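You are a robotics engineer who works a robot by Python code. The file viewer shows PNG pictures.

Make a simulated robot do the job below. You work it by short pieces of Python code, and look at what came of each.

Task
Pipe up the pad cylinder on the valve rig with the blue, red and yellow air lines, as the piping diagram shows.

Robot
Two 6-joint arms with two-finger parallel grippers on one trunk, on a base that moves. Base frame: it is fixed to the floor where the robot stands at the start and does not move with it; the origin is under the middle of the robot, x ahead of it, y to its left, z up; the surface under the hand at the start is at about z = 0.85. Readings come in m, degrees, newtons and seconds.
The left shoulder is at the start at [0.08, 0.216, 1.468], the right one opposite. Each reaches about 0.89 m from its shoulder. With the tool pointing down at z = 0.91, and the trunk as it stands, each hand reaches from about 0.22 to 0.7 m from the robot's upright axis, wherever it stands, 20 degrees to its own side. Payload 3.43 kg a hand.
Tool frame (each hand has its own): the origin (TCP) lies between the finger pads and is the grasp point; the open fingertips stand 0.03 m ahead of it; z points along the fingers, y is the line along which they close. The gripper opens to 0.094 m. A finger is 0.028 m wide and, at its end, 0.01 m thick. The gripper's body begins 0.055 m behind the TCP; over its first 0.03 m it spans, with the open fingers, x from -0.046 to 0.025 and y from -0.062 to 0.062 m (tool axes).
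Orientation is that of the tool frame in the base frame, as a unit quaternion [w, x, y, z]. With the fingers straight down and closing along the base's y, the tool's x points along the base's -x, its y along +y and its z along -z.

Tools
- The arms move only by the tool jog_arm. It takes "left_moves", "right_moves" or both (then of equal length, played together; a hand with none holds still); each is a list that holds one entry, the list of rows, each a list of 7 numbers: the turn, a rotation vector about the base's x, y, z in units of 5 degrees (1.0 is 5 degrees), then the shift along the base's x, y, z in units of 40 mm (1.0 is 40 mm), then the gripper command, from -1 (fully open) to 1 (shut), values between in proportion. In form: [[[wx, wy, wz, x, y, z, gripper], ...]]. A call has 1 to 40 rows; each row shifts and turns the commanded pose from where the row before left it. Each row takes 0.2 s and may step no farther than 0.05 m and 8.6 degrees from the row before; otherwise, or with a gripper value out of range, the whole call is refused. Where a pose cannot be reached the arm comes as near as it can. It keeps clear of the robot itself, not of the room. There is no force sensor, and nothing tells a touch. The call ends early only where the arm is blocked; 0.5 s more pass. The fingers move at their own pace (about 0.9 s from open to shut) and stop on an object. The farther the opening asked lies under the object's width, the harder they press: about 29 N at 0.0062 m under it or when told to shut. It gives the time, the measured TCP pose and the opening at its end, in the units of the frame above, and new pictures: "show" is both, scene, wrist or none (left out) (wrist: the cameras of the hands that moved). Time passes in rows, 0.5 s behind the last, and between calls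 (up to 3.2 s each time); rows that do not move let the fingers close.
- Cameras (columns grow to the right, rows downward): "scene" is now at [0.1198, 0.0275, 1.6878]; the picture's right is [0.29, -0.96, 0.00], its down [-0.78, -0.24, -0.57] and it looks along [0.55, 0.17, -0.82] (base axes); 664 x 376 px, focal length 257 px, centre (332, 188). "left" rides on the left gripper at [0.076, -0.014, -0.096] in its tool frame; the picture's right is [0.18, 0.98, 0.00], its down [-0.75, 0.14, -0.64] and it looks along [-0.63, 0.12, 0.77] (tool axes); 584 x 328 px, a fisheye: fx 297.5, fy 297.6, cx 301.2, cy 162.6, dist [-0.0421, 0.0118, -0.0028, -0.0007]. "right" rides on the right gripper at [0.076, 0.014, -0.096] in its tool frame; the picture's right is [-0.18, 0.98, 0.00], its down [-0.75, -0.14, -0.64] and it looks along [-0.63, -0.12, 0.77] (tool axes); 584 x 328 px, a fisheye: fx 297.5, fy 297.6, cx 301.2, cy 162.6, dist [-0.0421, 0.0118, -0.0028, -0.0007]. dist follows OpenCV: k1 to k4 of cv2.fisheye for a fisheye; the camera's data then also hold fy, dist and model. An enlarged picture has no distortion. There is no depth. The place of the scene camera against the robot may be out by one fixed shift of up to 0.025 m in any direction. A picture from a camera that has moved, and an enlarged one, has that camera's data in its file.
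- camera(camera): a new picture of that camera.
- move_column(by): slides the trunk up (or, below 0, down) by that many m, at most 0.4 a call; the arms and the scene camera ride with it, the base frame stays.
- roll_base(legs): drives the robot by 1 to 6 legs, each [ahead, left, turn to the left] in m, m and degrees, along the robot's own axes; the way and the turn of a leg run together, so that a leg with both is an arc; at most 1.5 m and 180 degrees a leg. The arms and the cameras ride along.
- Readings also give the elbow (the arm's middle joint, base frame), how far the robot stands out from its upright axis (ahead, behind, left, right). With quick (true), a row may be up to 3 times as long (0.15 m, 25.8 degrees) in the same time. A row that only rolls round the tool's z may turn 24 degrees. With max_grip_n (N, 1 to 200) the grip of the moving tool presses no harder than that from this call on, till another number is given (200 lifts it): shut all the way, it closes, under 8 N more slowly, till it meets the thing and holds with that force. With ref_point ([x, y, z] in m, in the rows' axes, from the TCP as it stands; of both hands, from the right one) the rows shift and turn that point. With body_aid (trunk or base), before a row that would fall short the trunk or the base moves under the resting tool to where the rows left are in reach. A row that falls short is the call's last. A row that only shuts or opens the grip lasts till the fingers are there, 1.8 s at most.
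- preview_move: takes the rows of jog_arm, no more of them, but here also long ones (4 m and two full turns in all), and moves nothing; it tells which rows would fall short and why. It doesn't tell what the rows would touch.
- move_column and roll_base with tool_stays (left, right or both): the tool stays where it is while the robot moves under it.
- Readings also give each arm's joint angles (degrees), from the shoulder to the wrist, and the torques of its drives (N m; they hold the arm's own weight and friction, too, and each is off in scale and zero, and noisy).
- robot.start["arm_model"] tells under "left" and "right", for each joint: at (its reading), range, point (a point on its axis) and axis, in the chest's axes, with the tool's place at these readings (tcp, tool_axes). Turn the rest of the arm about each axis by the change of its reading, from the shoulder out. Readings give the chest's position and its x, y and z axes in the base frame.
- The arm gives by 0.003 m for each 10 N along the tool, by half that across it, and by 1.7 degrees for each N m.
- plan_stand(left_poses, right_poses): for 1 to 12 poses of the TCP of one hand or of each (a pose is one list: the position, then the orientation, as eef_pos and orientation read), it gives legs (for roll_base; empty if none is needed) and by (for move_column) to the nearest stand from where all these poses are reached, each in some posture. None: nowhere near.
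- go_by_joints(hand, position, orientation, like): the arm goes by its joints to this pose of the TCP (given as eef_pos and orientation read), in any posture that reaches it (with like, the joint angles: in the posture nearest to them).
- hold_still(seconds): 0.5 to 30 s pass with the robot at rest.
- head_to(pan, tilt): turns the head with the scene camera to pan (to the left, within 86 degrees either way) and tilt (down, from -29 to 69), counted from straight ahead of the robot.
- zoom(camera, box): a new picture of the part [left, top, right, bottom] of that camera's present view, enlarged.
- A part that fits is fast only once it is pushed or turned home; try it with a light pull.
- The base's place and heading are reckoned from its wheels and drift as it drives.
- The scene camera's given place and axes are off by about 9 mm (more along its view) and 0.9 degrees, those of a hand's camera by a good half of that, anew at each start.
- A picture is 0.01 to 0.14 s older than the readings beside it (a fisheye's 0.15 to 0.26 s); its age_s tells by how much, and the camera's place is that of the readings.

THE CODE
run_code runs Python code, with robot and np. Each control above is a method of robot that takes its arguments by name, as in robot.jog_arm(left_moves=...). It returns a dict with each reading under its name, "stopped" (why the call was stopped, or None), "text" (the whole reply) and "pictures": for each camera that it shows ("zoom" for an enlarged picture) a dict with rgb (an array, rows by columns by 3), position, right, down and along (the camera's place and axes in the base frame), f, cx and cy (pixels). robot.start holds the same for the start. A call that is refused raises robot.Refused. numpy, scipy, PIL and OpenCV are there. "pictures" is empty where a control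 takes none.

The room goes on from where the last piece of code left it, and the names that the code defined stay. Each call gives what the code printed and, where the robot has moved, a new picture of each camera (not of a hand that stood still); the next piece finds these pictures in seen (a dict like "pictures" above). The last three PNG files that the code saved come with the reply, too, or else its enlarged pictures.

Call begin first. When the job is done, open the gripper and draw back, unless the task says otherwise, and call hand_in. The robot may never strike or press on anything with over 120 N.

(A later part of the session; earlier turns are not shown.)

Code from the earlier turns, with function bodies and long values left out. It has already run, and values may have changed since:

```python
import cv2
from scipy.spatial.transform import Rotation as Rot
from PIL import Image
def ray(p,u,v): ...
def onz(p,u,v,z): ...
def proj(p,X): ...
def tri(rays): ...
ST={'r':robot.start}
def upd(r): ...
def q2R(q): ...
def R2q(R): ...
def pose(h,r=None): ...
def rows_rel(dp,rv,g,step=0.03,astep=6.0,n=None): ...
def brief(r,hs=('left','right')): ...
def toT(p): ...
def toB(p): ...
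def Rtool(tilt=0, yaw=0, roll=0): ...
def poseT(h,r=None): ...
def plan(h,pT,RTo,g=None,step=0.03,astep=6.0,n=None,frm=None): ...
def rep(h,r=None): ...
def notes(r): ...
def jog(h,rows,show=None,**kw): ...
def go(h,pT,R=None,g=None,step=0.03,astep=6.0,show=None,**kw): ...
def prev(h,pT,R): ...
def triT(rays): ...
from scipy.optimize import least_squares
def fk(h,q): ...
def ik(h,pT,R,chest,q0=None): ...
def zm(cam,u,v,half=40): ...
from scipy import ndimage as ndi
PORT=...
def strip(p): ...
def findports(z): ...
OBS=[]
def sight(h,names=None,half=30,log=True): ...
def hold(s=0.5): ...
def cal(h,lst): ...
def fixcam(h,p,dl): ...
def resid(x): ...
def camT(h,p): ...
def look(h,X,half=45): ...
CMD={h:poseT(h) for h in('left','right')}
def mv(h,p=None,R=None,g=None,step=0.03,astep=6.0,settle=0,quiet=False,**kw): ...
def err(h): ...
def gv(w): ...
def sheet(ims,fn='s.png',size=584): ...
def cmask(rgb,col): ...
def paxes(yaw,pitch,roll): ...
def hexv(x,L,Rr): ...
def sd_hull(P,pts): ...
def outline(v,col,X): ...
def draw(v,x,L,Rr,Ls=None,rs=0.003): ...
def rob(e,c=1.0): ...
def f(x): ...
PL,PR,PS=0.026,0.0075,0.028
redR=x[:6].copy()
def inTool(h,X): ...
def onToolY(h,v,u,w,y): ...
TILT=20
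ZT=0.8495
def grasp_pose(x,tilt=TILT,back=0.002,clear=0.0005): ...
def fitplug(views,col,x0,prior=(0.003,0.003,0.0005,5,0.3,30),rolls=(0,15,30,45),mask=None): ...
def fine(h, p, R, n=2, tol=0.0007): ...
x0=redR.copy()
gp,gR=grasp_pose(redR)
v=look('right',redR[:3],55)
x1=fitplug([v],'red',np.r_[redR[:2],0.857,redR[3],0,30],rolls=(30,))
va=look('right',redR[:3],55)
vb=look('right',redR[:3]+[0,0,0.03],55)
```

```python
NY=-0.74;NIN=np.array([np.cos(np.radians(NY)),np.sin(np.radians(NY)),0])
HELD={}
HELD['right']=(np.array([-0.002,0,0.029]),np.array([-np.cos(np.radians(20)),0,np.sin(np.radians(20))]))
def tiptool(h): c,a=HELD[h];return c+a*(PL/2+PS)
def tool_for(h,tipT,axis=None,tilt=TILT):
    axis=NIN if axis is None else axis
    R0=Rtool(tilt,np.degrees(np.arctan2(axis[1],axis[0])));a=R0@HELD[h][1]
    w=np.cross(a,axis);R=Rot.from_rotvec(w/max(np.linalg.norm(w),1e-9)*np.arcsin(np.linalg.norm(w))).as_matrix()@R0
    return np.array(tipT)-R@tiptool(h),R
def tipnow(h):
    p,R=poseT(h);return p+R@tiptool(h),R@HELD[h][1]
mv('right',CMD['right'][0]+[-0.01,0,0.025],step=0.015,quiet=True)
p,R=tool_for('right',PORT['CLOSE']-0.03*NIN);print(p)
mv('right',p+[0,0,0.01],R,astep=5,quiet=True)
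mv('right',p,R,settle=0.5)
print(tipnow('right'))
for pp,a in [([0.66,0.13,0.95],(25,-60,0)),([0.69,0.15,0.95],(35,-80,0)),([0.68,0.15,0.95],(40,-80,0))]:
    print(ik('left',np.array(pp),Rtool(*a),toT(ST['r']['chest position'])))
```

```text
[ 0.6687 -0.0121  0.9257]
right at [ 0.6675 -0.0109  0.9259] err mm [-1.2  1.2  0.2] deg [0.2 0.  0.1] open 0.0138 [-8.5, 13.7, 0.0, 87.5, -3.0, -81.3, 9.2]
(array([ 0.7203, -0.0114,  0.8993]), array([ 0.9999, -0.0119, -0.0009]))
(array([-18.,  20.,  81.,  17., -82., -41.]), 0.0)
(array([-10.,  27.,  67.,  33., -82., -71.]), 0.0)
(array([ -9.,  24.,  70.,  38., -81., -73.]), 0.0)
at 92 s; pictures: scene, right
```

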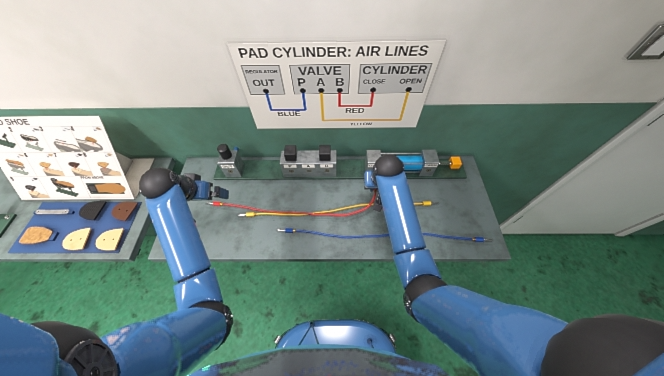

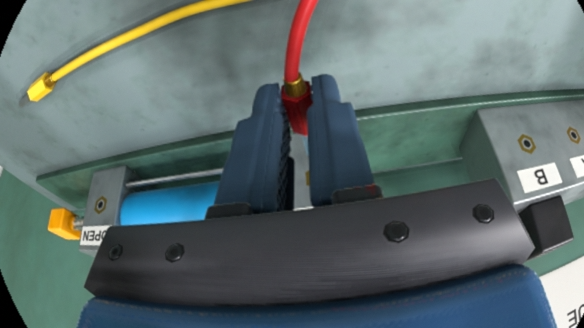

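```python
mv('left',[0.62,0.30,0.99],Rtool(30,-35),quiet=True)
mv('left',[0.665,0.14,0.95],Rtool(32,-75),settle=0.7)
tp=tipnow('right')[0]
vl=look('left',tp,45);vr=look('right',tp,45)
def mark(v,pts,im=None,c=(0,255,0)):
    im=v['rgb'].copy() if im is None else im
    for P in proj(v,np.array(pts)):
        cv2.drawMarker(im,(int(round(P[0])),int(round(P[1]))),c,cv2.MARKER_CROSS,9,1)
    return im
def xnow(h,roll=30):
    p,R=poseT(h);c=p+R@HELD[h][0];a=R@HELD[h][1]
    return np.r_[c,np.degrees(np.arctan2(a[1],a[0])),np.degrees(np.arcsin(a[2])),roll]
sheet([mark(v,[PORT['CLOSE']],draw(v,xnow('right'),PL,PR,PS)) for v in(vl,vr)],size=800)
```

```text
left at [0.6645 0.1383 0.9502] err mm [-0.5 -1.7  0.2] deg [-0.  -0.2  0.1] open 0.0938 [-13.3, 21.7, 0.0, 76.8, 28.1, -82.9, -61.5]
at 97 s; pictures: scene, left, s.png
```

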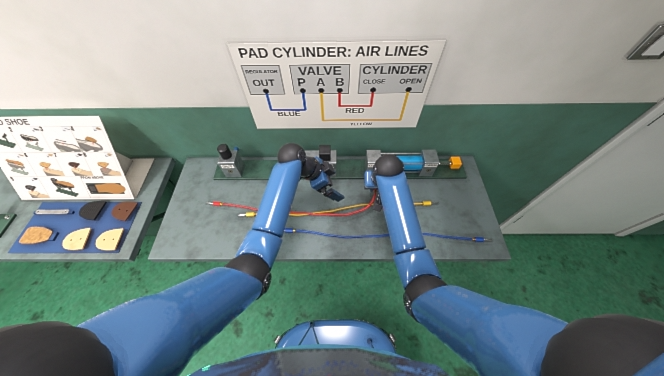

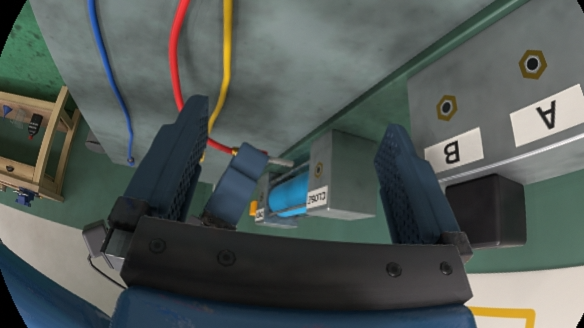

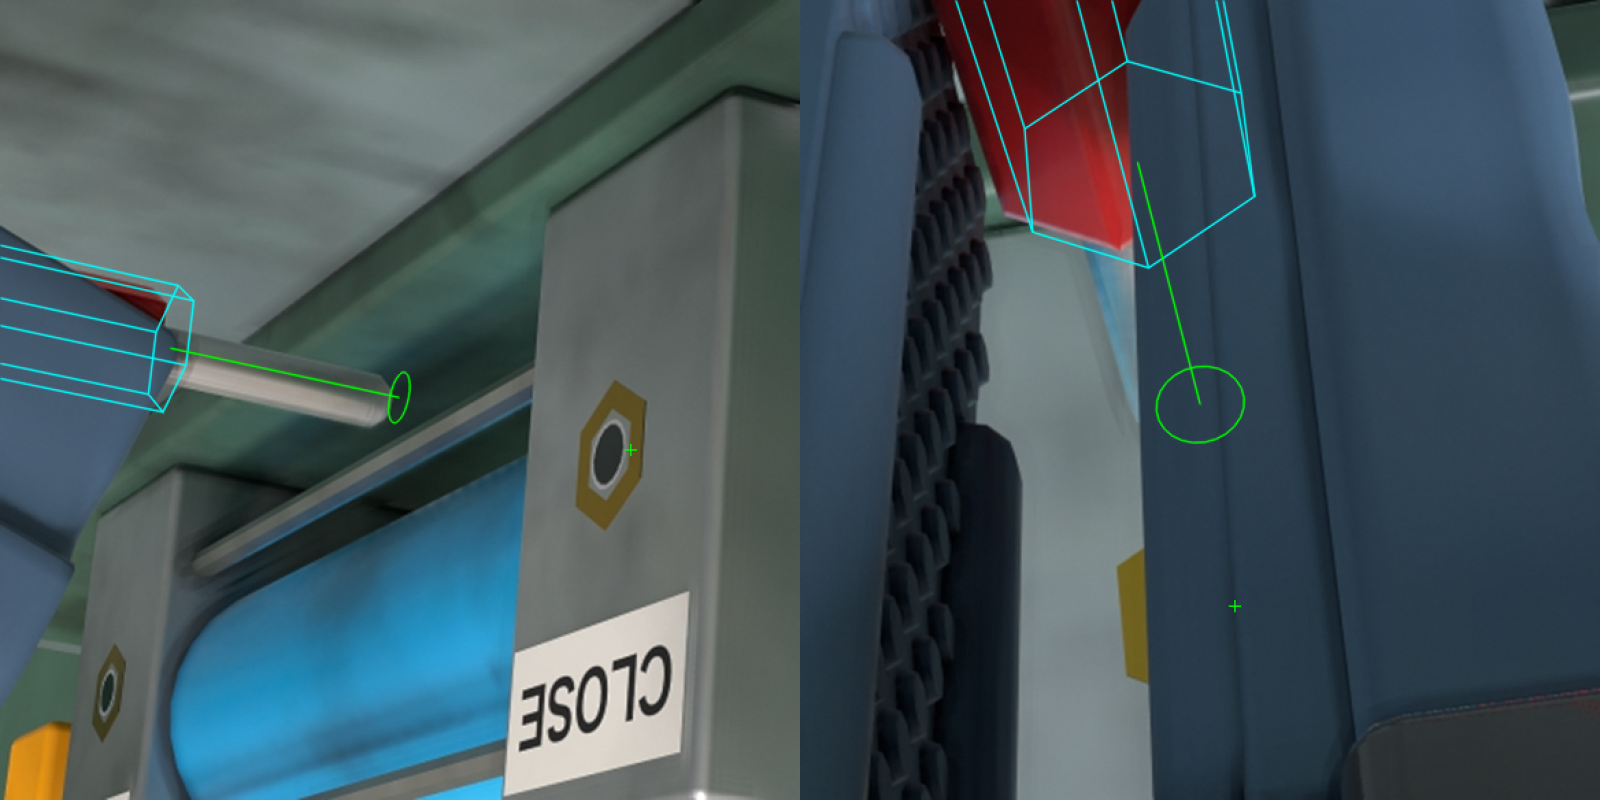

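```python
# size of the port's hexagon and dark disc from the earlier sightings
az=[]
for h,n,p,a,b,da,fa,t in OBS:
    q=camT(h,p);e=np.array([[0,0,0],[0,.001,0],[0,0,.001]])+PORT[n];P=proj(q,e);J=abs(np.linalg.det(P[1:]-P[0]))
    if fa>5000: az.append((np.sqrt(da/J*4/np.pi),np.sqrt(fa/J/0.866)))
print('disc dia, hex AF',np.median(az,0),np.std(az,0))
mv('right',CMD['right'][0]+0.02*NIN,step=0.007,settle=0.6)
tp=tipnow('right')[0];print(tp)
vl=look('left',tp-0.008*NIN,36);vr=look('right',tp-0.03*NIN,55)
def grid(im,s=2,st=50):
    im=cv2.resize(im,None,fx=s,fy=s,interpolation=cv2.INTER_CUBIC)
    for k in range(0,584,st):
        cv2.line(im,(k*s,0),(k*s,8),(255,255,0),1);cv2.putText(im,str(k),(k*s+2,20),0,0.4,(255,255,0),1)
        cv2.line(im,(0,k*s),(8,k*s),(255,255,0),1);cv2.putText(im,str(k),(10,k*s+4),0,0.4,(255,255,0),1)
    return im
Image.fromarray(cv2.resize(vl['rgb'],None,fx=2,fy=2,interpolation=cv2.INTER_CUBIC)).save('a.png')
Image.fromarray(cv2.resize(vr['rgb'],None,fx=2,fy=2,interpolation=cv2.INTER_CUBIC)).save('b.png')
```

```text
disc dia, hex AF [ 7.2454 16.3794] [0.057  0.1015]
right at [ 0.6885 -0.0103  0.9265] err mm [-0.2  2.1  0.8] deg [0.2 0.  0.1] open 0.0138 [-8.1, 16.9, 0.0, 83.1, -2.8, -80.1, 8.8]
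[ 0.7413 -0.0108  0.8999]
at 99 s; pictures: scene, right, a.png, b.png
```

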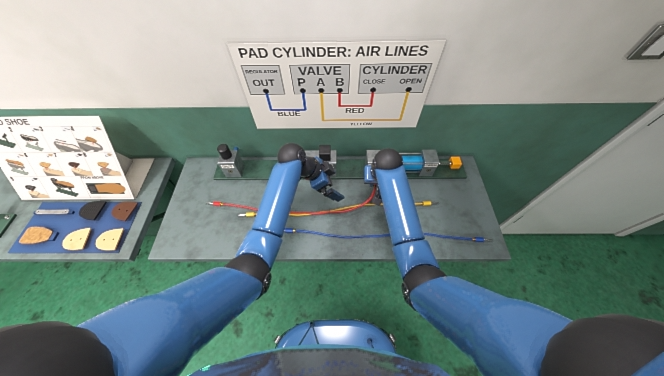

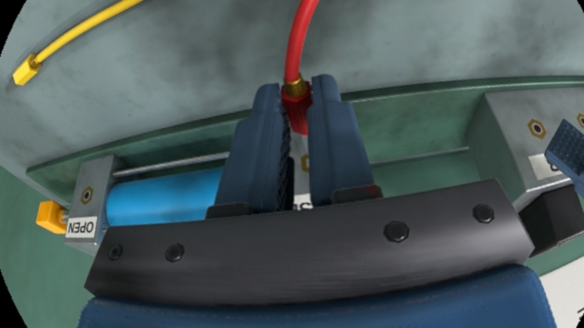

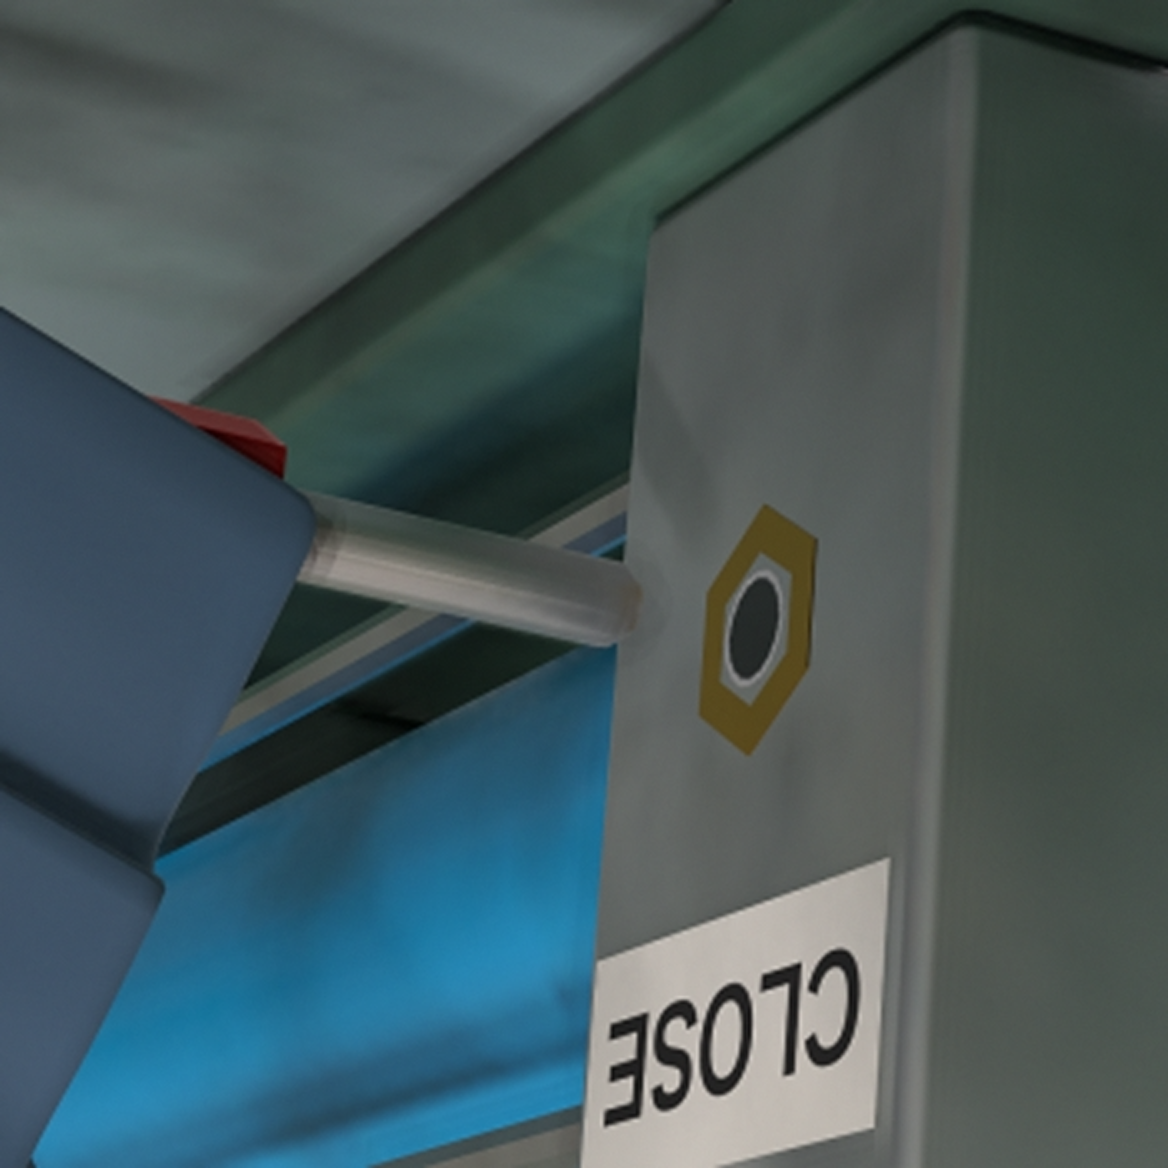

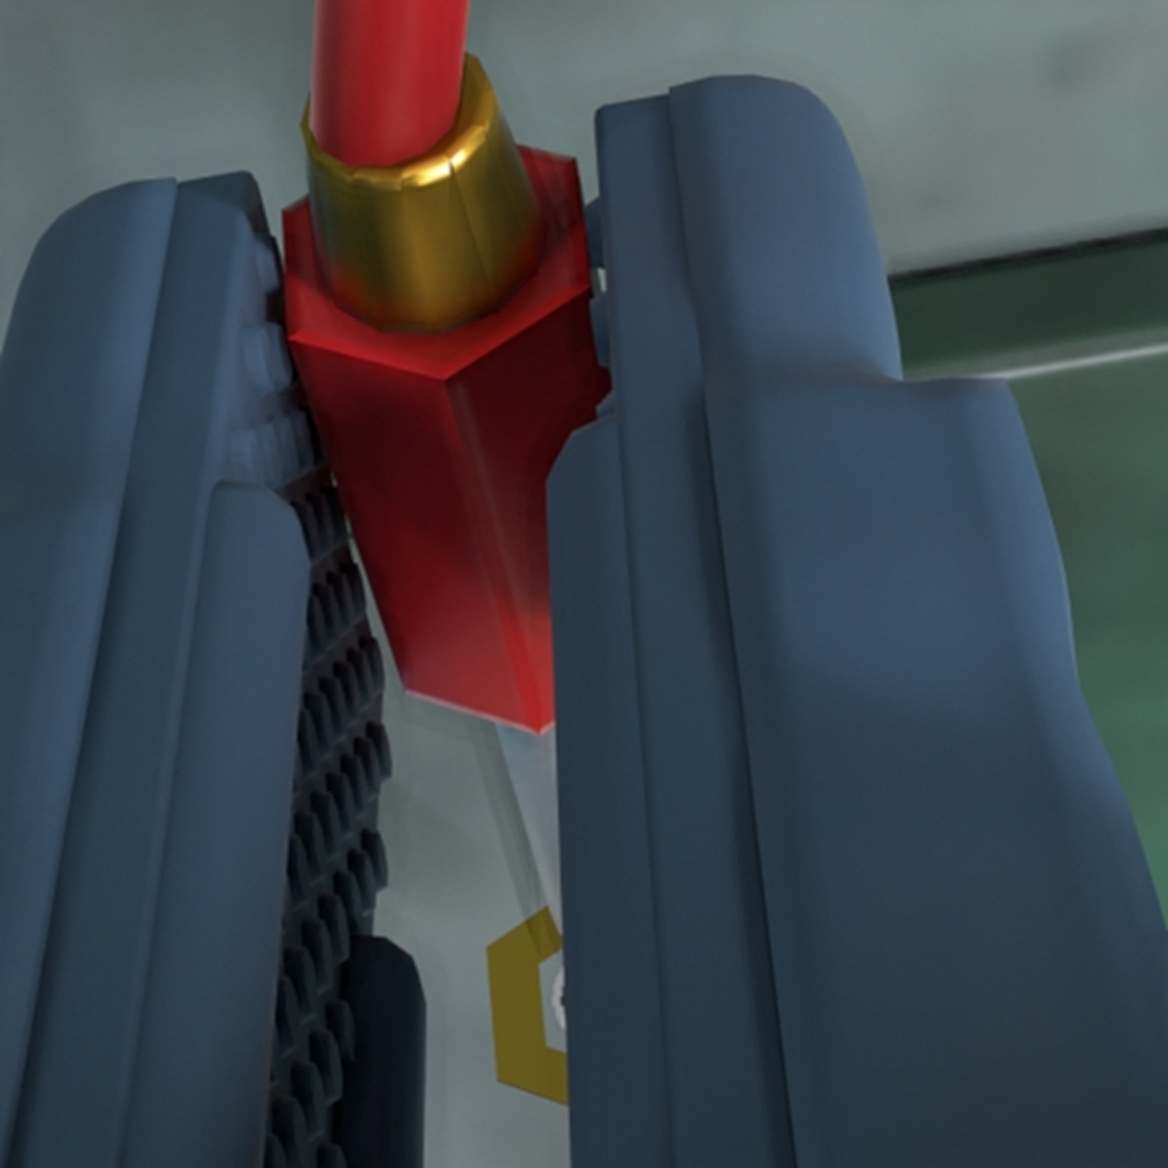

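```python
RP=Rot.from_euler('z',NY,degrees=True).as_matrix()
def porthex(n,AF=0.01638):
    a=np.radians(30+np.arange(6)*60);r=AF/np.sqrt(3)
    return np.stack([0*a,r*np.cos(a),r*np.sin(a)],1)@RP.T+PORT[n]
def perturb(v,d,piv):
    q=dict(v);Rr=Rot.from_rotvec(d[3:],degrees=True).as_matrix()
    q['position']=piv+Rr@(v['position']-piv)+d[:3]
    for k in('right','down','along'): q[k]=Rr@v[k]
    return q
def h2(p): return np.array(p,float)/2-0.25
def jointfit(h,n,vh,vo,Hs,Hp,Op,Oe,Ot,roll=30,show=True):
    # Hs: sleeve vertices in holder view {idx:(u,v)}; Hp: port hex vertices in holder view; Op: port centre in observer; Oe: stem edge points; Ot: tip
    x0=xnow(h,roll);pt,Rt=poseT(h)
    def f(x):
        a=perturb(vh,x[6:12],pt);b=perturb(vo,x[12:18],vo['position']);r=[]
        Vx=hexv(np.r_[x[:6]],x[18],x[19]);P=proj(a,Vx)
        for i,u in Hs.items(): r+=list((P[i]-u)/1.5)
        Q=proj(a,porthex(n))
        for i,u in Hp.items(): r+=list((Q[i]-u)/1.0)
        r+=list((proj(b,PORT[n])[0]-Op)/0.7)
        ax=paxes(*x[3:6])[:,0]
        for u in Oe:
            o,d=ray(b,*u);w=np.cross(d,ax);w/=np.linalg.norm(w);r.append((abs((x[:3]-o)@w)-x[20])/0.00012)
        if Ot is not None: r+=list((proj(b,x[:3]+ax*(PL/2+PS))[0]-Ot)/4)
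        r+=list((x[:3]-x0[:3])/0.004)+[(x[3]-x0[3])/0.7,(x[4]-x0[4])/4,(x[5]-x0[5])/15]
        r+=list(x[6:9]/0.0015)+list(x[9:12]/0.25)+list(x[12:15]/0.002)+list(x[15:18]/0.3)
        r+=[(x[18]-0.0257)/0.0003,(x[19]-PR)/0.0002,(x[20]-0.003)/0.0002]
        return np.array(r)
    s=least_squares(f,np.r_[x0,np.zeros(12),PL,PR,0.003],x_scale=[.001]*3+[1]*3+([.001]*3+[.3]*3)*2+[.001]*3);x=s.x
    ax=paxes(*x[3:6])[:,0];tip=x[:3]+ax*(PL/2+PS)
    print('cost',round(s.cost,1),'tip-port mm',np.round((tip-PORT[n])@RP*1000,2),'yaw,pitch,roll',np.round(x[3:6]-[NY,0,0],2),'dims',x[18:]*1000)
    print(' holder corr',x[6:12],'obs corr',x[12:18])
    a=perturb(vh,x[6:12],pt);b=perturb(vo,x[12:18],vo['position'])
    Rr=Rot.from_rotvec(x[9:12],degrees=True).as_matrix();p2=pt+x[6:9];R2=Rr@Rt
    held=((x[:3]-p2)@R2,ax@R2);print(' held',held)
    if show: sheet([mark(v,np.vstack([porthex(n),PORT[n]]),draw(v,x[:6],PL,PR,PS)) for v in(b,a)],size=760)
    return x,held
Hs={k:h2(u) for k,u in {3:(283,210),2:(291,339),1:(444,379),0:(590,285),5:(576,158),8:(407,689),7:(540,734)}.items()}
xx,held=jointfit('right','CLOSE',vr,vl,Hs,{3:h2((486,949)),2:h2((498,1080))},h2((753,628)),[h2(u) for u in[(302,491),(622,562),(298,579),(606,646)]],h2((632,605)))
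```

```text
cost 6.0 tip-port mm [-11.4    0.59   0.56] yaw,pitch,roll [-0.01  0.66 30.31] dims [25.6937  7.4569  3.0093]
 holder corr [ 0.0016  0.0004 -0.0007  0.0708  0.2211  0.0437] obs corr [ 0.001   0.0012 -0.0006  0.1052 -0.2972  0.1062]
 held (array([ 0.0005, -0.0021,  0.0281]), array([-0.9451, -0.002 ,  0.3267]))
at 99 s; pictures: s.png
```

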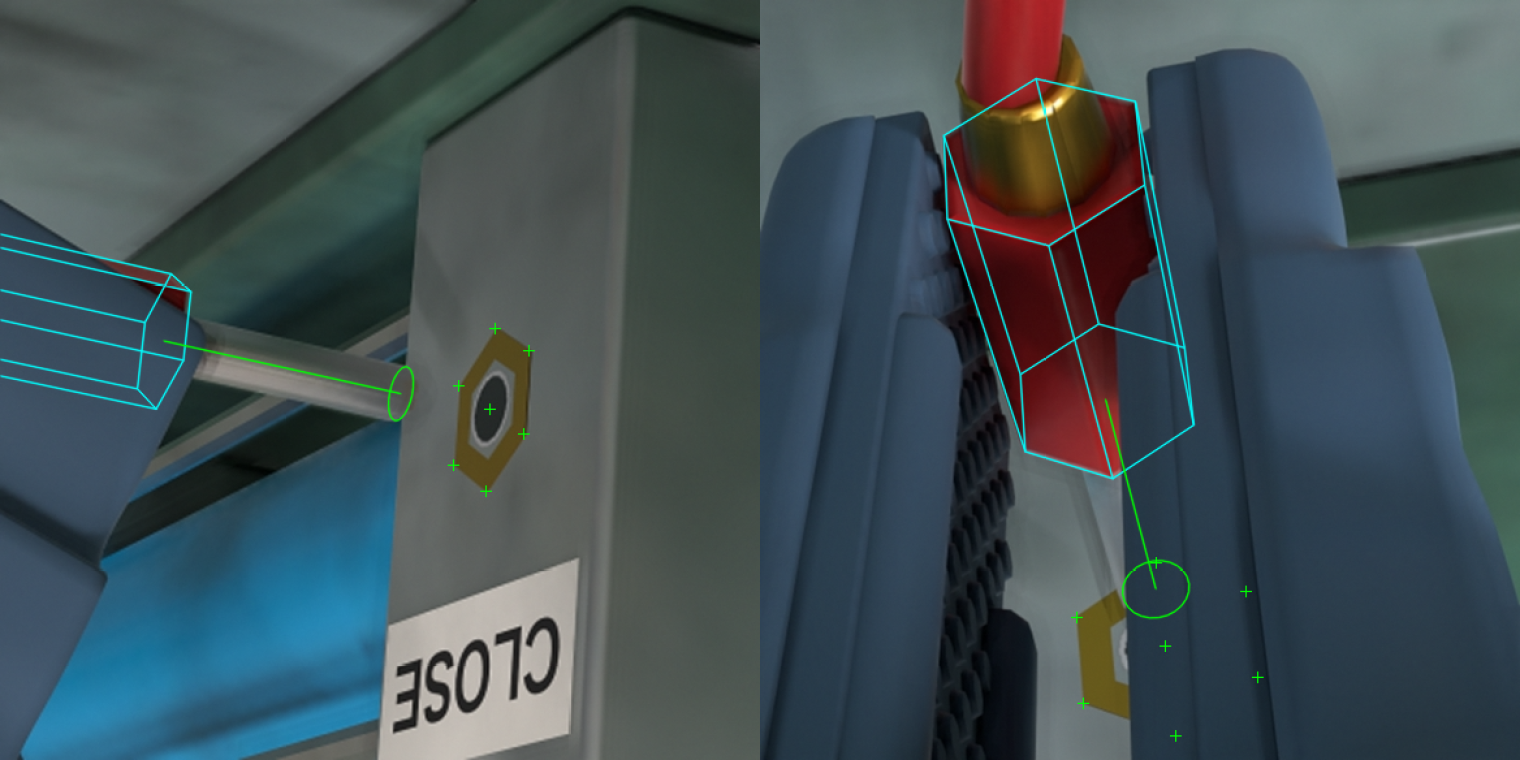

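```python
porthex.__defaults__=(0.0160,)
HELD['right']=held
def nudge(h,d_mm,dyaw=0,dpitch=0,step=0.004,settle=0.5,**kw):
    p,R=CMD[h];tp=p+R@tiptool(h)
    R2=Rot.from_euler('z',dyaw,degrees=True).as_matrix()@Rot.from_euler('y',-dpitch,degrees=True).as_matrix()@R
    return mv(h,tp+RP@np.array(d_mm)/1000-R2@tiptool(h),R2,step=step,settle=settle,**kw)
def other(h): return 'left' if h=='right' else 'right'
def views(h,n,save=True):
    global vo,vh
    vo=look(other(h),PORT[n]-0.014*NIN,36);p,R=poseT(h);vh=look(h,p+R@(HELD[h][0]+HELD[h][1]*0.008),55)
    if save:
        Image.fromarray(cv2.resize(vo['rgb'],None,fx=2,fy=2,interpolation=cv2.INTER_CUBIC)).save('a.png')
        Image.fromarray(cv2.resize(vh['rgb'],None,fx=2,fy=2,interpolation=cv2.INTER_CUBIC)).save('b.png')
nudge('right',[8,-0.78,-0.56],dpitch=-0.66)
print((tipnow('right')[0]-PORT['CLOSE'])@RP*1000,ST['r']['right_joint torques'])
views('right','CLOSE')
```

```text
right at [ 0.6945 -0.0125  0.925 ] err mm [-2.5  0.7 -0.7] deg [ 0.2 -0.1  0.1] open 0.0138 [-7.8, 18.5, 0.0, 80.7, -2.7, -79.8, 8.6]
[-7.0627 -2.1193 -0.485 ] [-0.55, 15.8, -1.39, 6.56, -0.12, 0.39, 0.04]
at 100 s; pictures: scene, right, a.png, b.png
```

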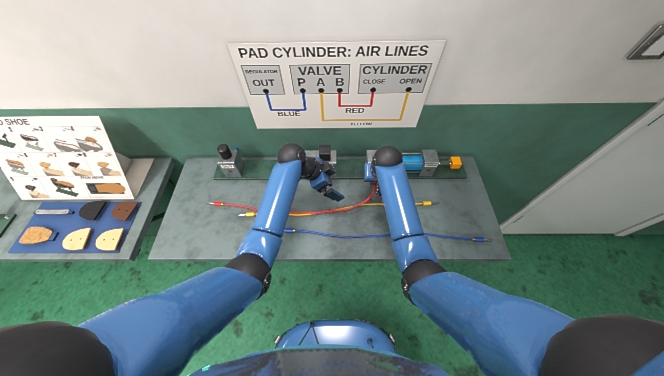

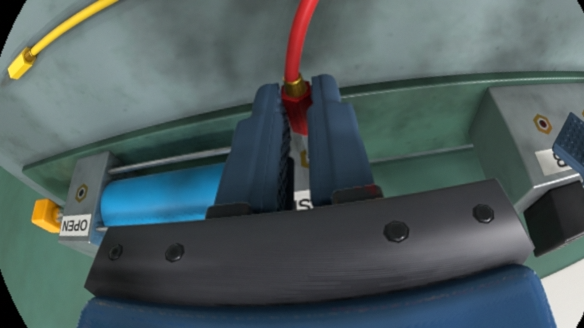

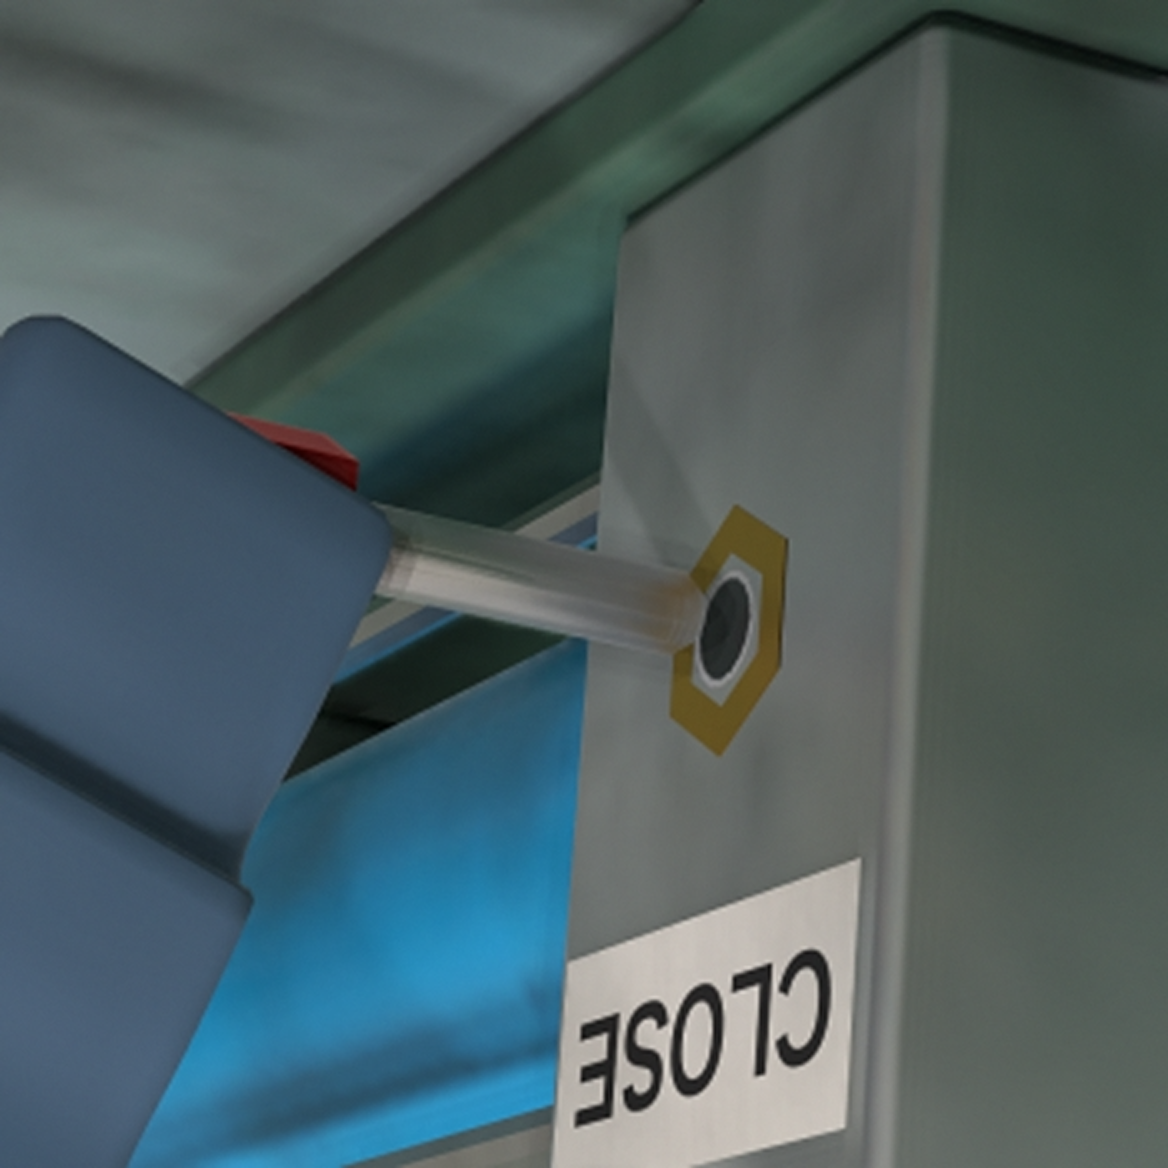

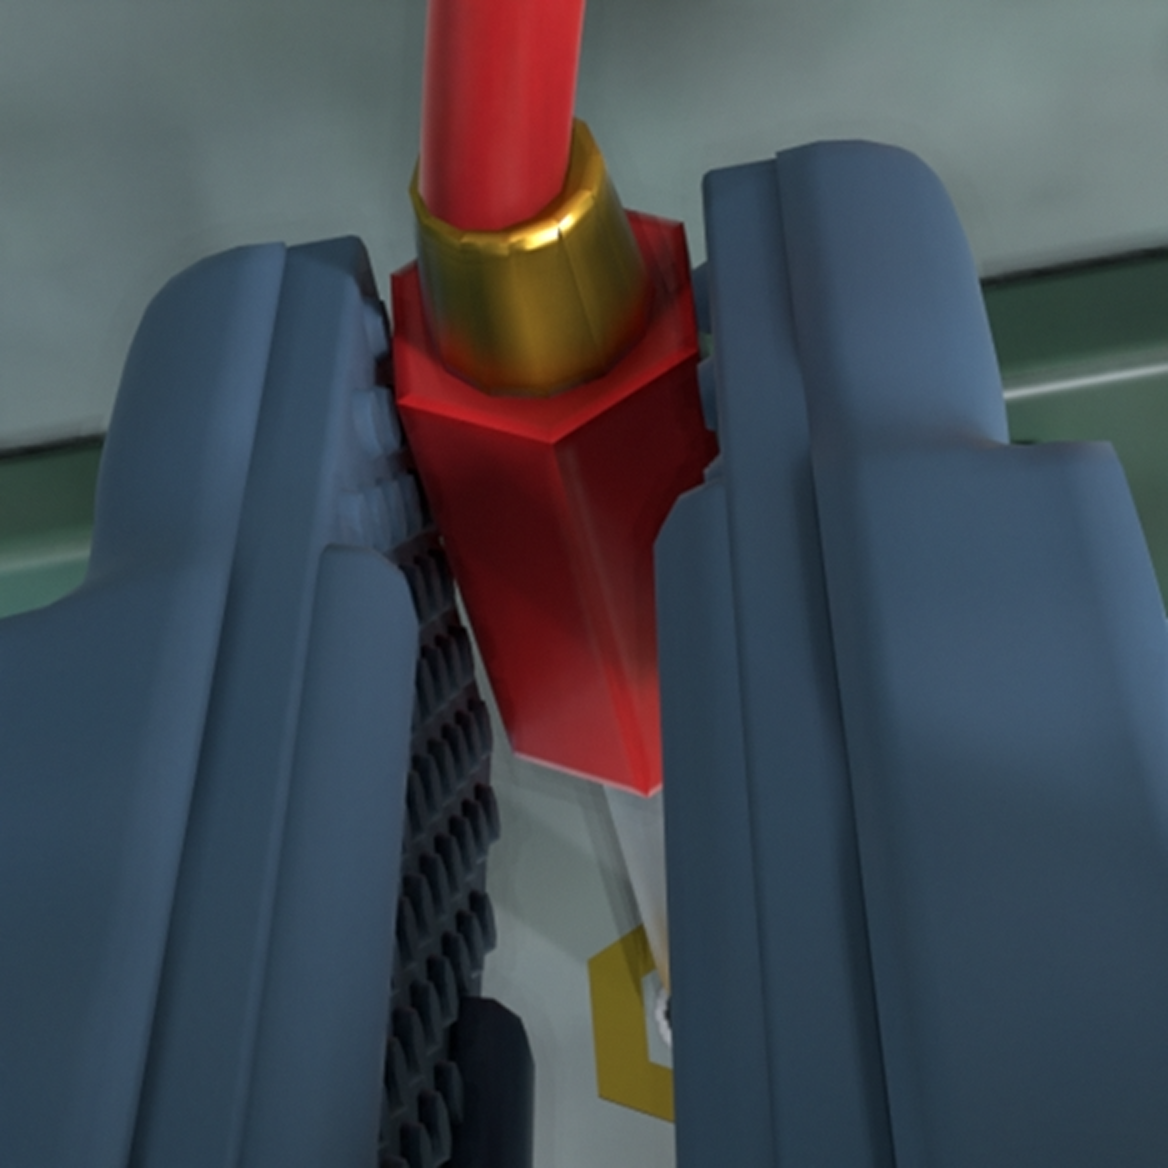

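```python
def JF(h,n,Hs,Hp,Op,Oe,Ot,**k):
    return jointfit(h,n,vh,vo,{i:h2(u) for i,u in Hs.items()},{i:h2(u) for i,u in Hp.items()},h2(Op),[h2(u) for u in Oe],None if Ot is None else h2(Ot),**k)
xx,held=JF('right','CLOSE',{3:(391,273),2:(399,401),1:(552,442),0:(697,350),5:(682,223),8:(515,752),7:(647,796)},{3:(588,962),2:(599,1096)},(725,629),[(374,504),(690,574),(372,592),(672,654)],None)
CMD['right']=(CMD['right'][0]+np.array([-1.3,1.9,0.7])/1000,CMD['right'][1])
```

```text
cost 2.3 tip-port mm [-4.39 -0.22 -0.47] yaw,pitch,roll [-0.15 -0.13 30.16] dims [25.7663  7.3793  2.9792]
 holder corr [ 0.0009  0.0003  0.0012 -0.0023 -0.0489  0.0331] obs corr [ 0.0012  0.0007 -0.0003  0.0615 -0.0452  0.1634]
 held (array([-0.0009, -0.0004,  0.0295]), array([-0.9417, -0.0041,  0.3365]))
at 100 s; pictures: s.png
```

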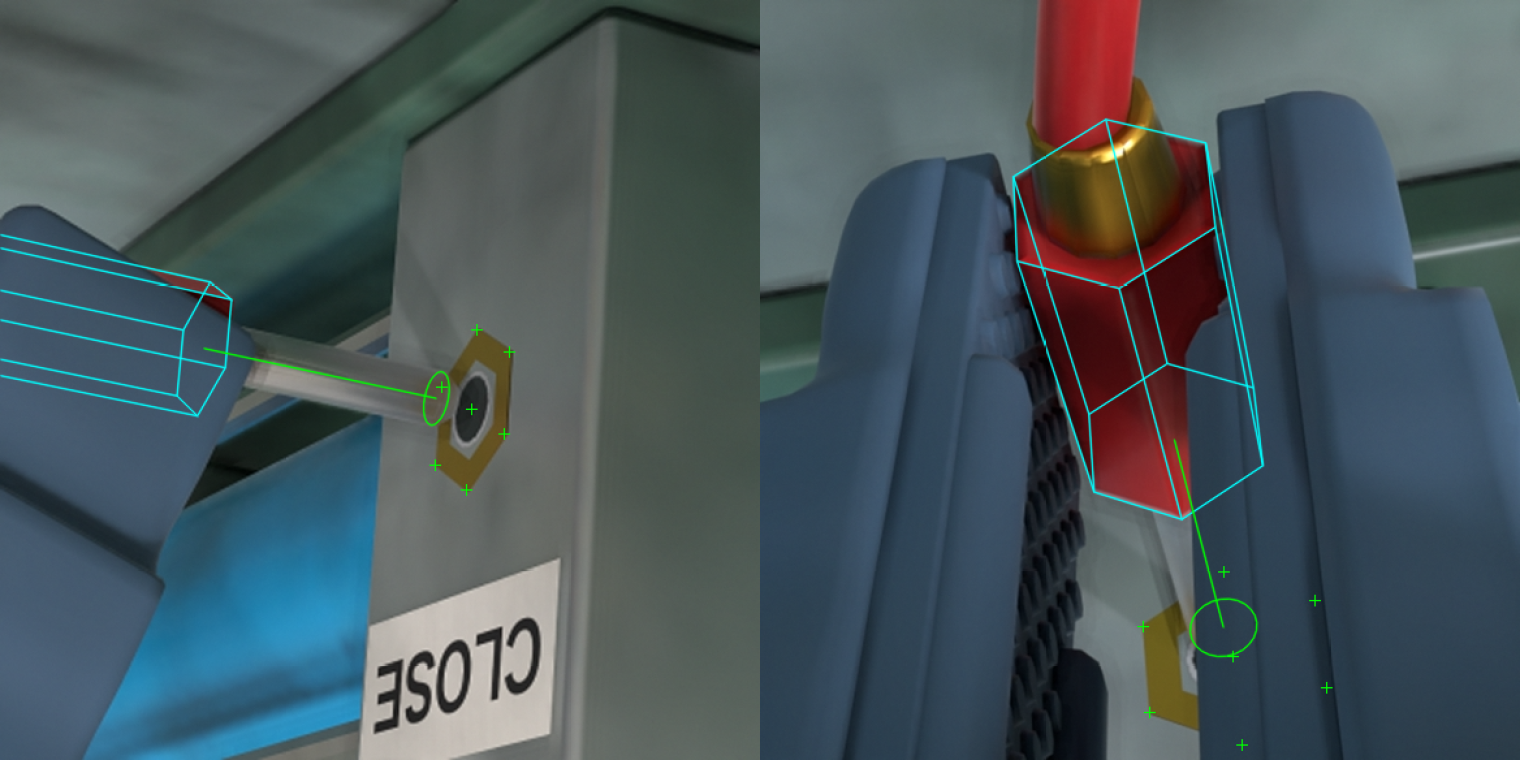

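```python
TR={}
def fmask(rgb):
    hsv=cv2.cvtColor(cv2.GaussianBlur(rgb,(0,0),1.0),cv2.COLOR_RGB2HSV).astype(int);H,S,Vv=hsv[...,0],hsv[...,1],hsv[...,2]
    m=(H>=103)&(H<=116)&(S>55)&(S<150)&(Vv>35)
    m=ndi.binary_opening(m,iterations=4);lab,n=ndi.label(m)
    return lab==1+np.argmax(np.bincount(lab.ravel())[1:]) if n else m
def setref(h,n,col):
    o=other(h);c=camT(o,robot.camera(camera=o)['pictures'][o]);uo=proj(c,PORT[n]-0.018*NIN)[0]
    c=camT(h,robot.camera(camera=h)['pictures'][h]);p,R=poseT(h);uh=proj(c,p+R@HELD[h][0])[0]
    TR.clear();TR.update(h=h,n=n,col=col,uo=uo,uh=uh,cmd0=CMD[h][0].copy(),ims=[],ref=None);track()
def track():
    h,n=TR['h'],TR['n'];o=other(h)
    a=camT(o,zm(o,*TR['uo'],40));b=zm(h,*TR['uh'],45)
    if TR['ref'] is None:
        P=proj(a,np.array([PORT[n]-0.025*NIN,PORT[n]-0.015*NIN]));TR['d']=(P[1]-P[0])/10
    d=TR['d'];u=d/(d@d)
    def ext(m):
        yy,xx=np.nonzero(m)
        return np.sort(xx*u[0]+yy*u[1])[-8] if len(xx)>30 else np.nan
    f=ext(fmask(a['rgb']))
    g=cv2.cvtColor(b['rgb'],cv2.COLOR_RGB2GRAY);m=ndi.binary_opening(cmask(b['rgb'],TR['col']),iterations=2)
    # front edge of the sleeve in the holding camera: lowest point of its mask
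    lab,k=ndi.label(m);i=lab[330,292] or (1+np.argmax(np.bincount(lab.ravel())[1:]));yy,xx=np.nonzero(lab==i);lo=np.sort(yy)[-10]
    if TR['ref'] is None: TR['ref']=(f,lo)
    cm=(CMD[h][0]-TR['cmd0'])@RP*1000
    print('cmd %.1f finger %.1f lag %.1f | sleeve px %d | open %.4f'%(cm[0],f-TR['ref'][0],cm[0]-f+TR['ref'][0],lo-TR['ref'][1],ST['r'][h+'_opening']),ST['r'][h+'_joint torques'])
    TR['ims'].append((a['rgb'],b['rgb']))
def showtr(k=3):
    I=TR['ims'][-k:];Image.fromarray(np.vstack([np.hstack([i[0] for i in I]),np.hstack([i[1] for i in I])])).save('s.png')
def push(d,**k):
    nudge(TR['h'],[d,0,0],step=0.002,quiet=True,**k);track()
nudge('right',[0,0.2,0.4],quiet=True)
setref('right','CLOSE','red')
push(5);push(5);showtr()
```

```text
cmd 0.0 finger 0.0 lag 0.0 | sleeve px 0 | open 0.0138 [-0.1, 16.29, -1.42, 6.72, -0.12, 0.41, -0.01]
cmd 5.0 finger 6.7 lag -1.7 | sleeve px 0 | open 0.0138 [-0.6, 15.71, -1.71, 6.91, -0.18, 0.39, 0.0]
cmd 10.0 finger 10.5 lag -0.5 | sleeve px 0 | open 0.0138 [-0.57, 16.43, -1.18, 6.91, -0.11, 0.44, -0.06]
at 104 s; pictures: scene, right, s.png
```

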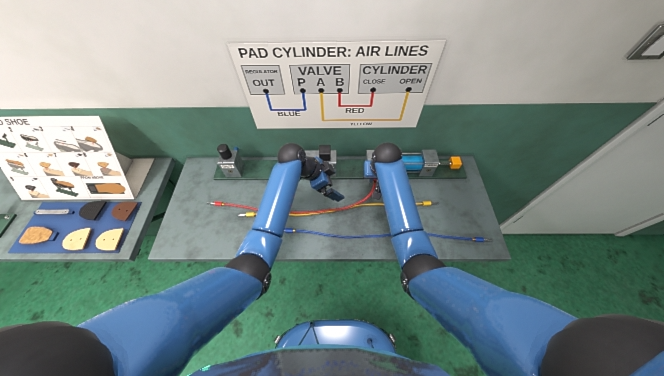

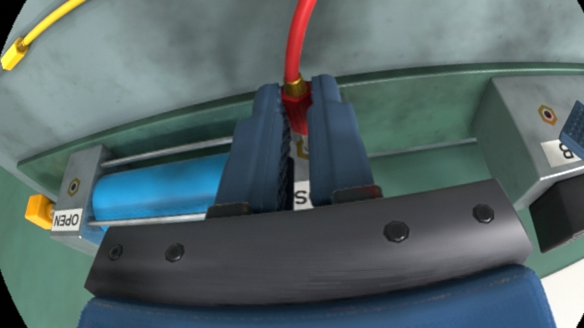

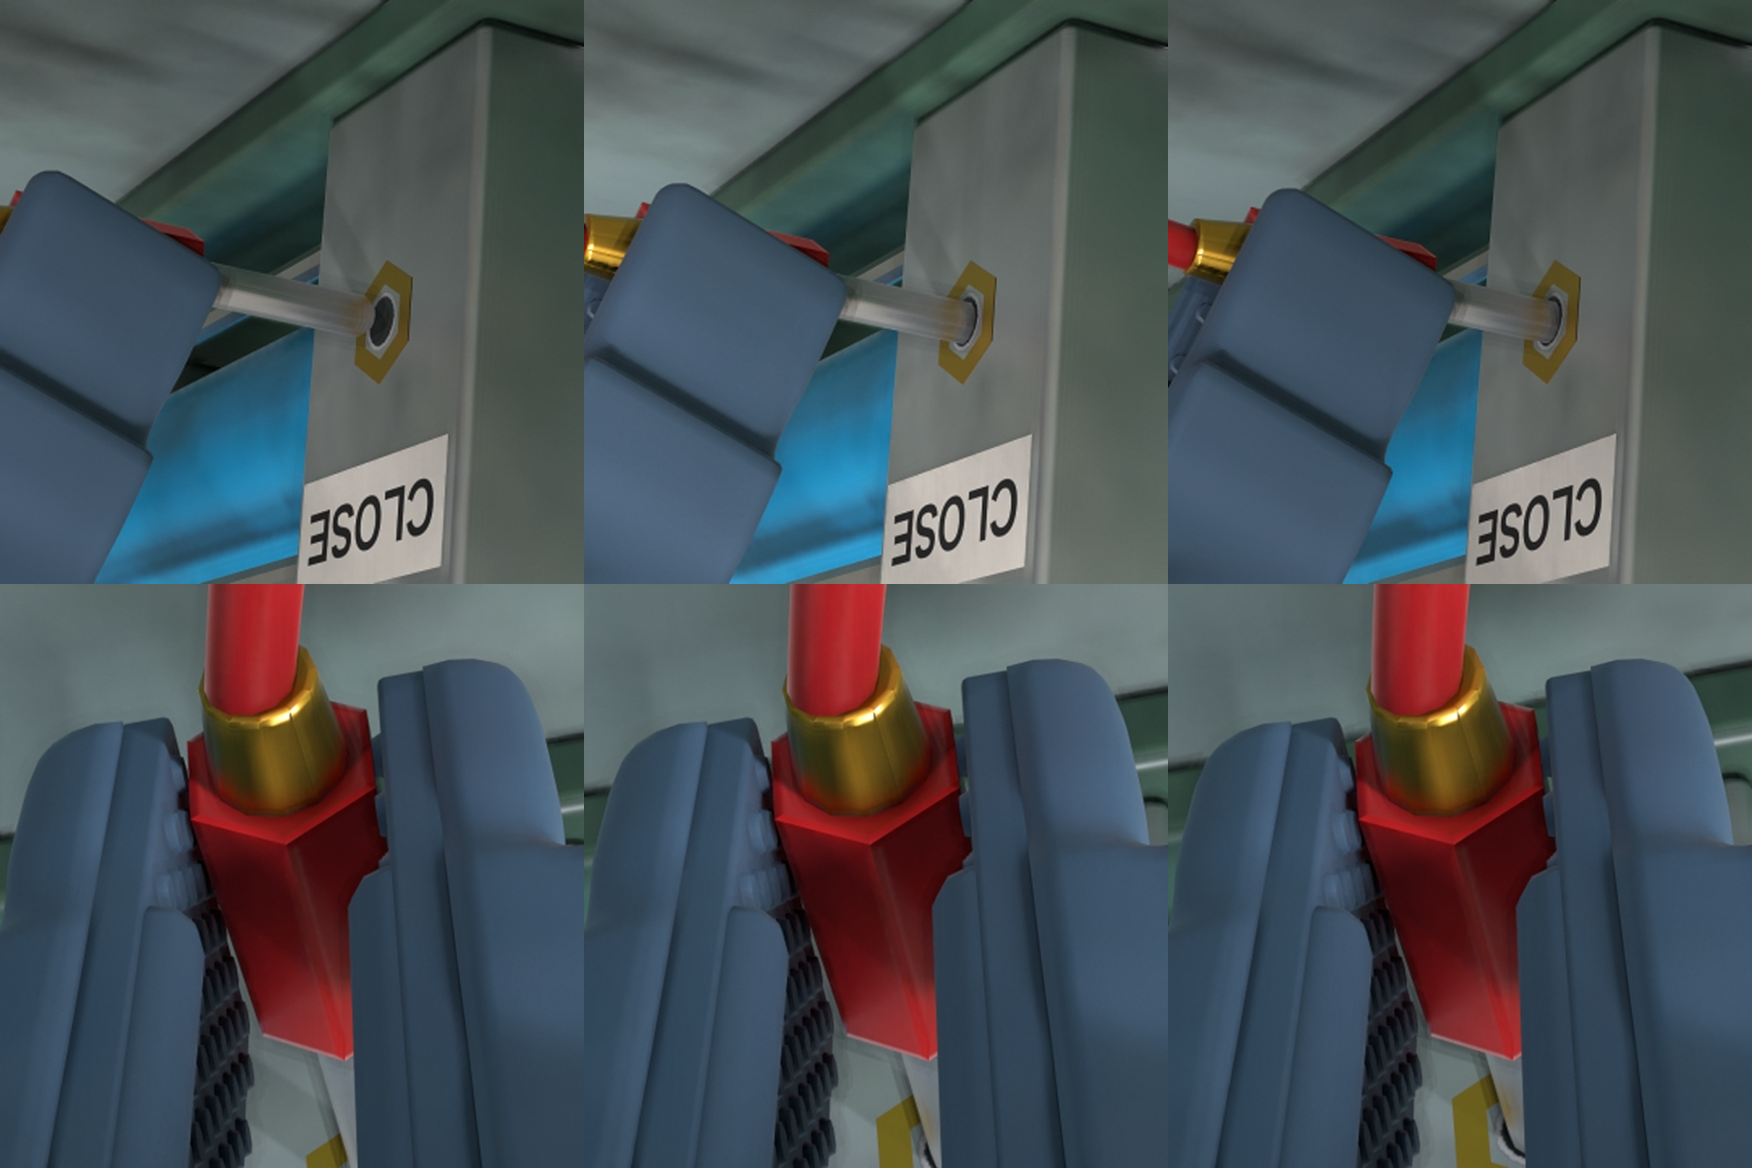

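```python
for i in range(6): push(2)
showtr()
```

```text
cmd 12.0 finger 12.7 lag -0.7 | sleeve px 0 | open 0.0138 [-0.4, 17.55, -1.48, 6.05, -0.17, 0.52, -0.04]
cmd 14.0 finger 13.7 lag 0.3 | sleeve px 0 | open 0.0138 [0.77, 18.79, -1.4, 7.16, -0.62, 1.04, 0.08]
cmd 16.0 finger 15.6 lag 0.4 | sleeve px 0 | open 0.0138 [0.0, 19.65, -1.68, 7.53, -0.44, 1.48, -0.01]
cmd 18.0 finger 18.9 lag -0.9 | sleeve px 0 | open 0.0138 [-0.43, 18.47, -1.42, 6.84, -0.24, 1.01, -0.03]
cmd 20.0 finger 20.2 lag -0.2 | sleeve px 0 | open 0.0138 [-0.19, 19.05, -1.66, 7.31, -0.18, 1.03, -0.04]
cmd 22.0 finger 21.5 lag 0.5 | sleeve px 0 | open 0.0138 [0.03, 20.03, -1.48, 7.18, -0.27, 1.45, -0.01]
at 109 s; pictures: scene, right, s.png
```

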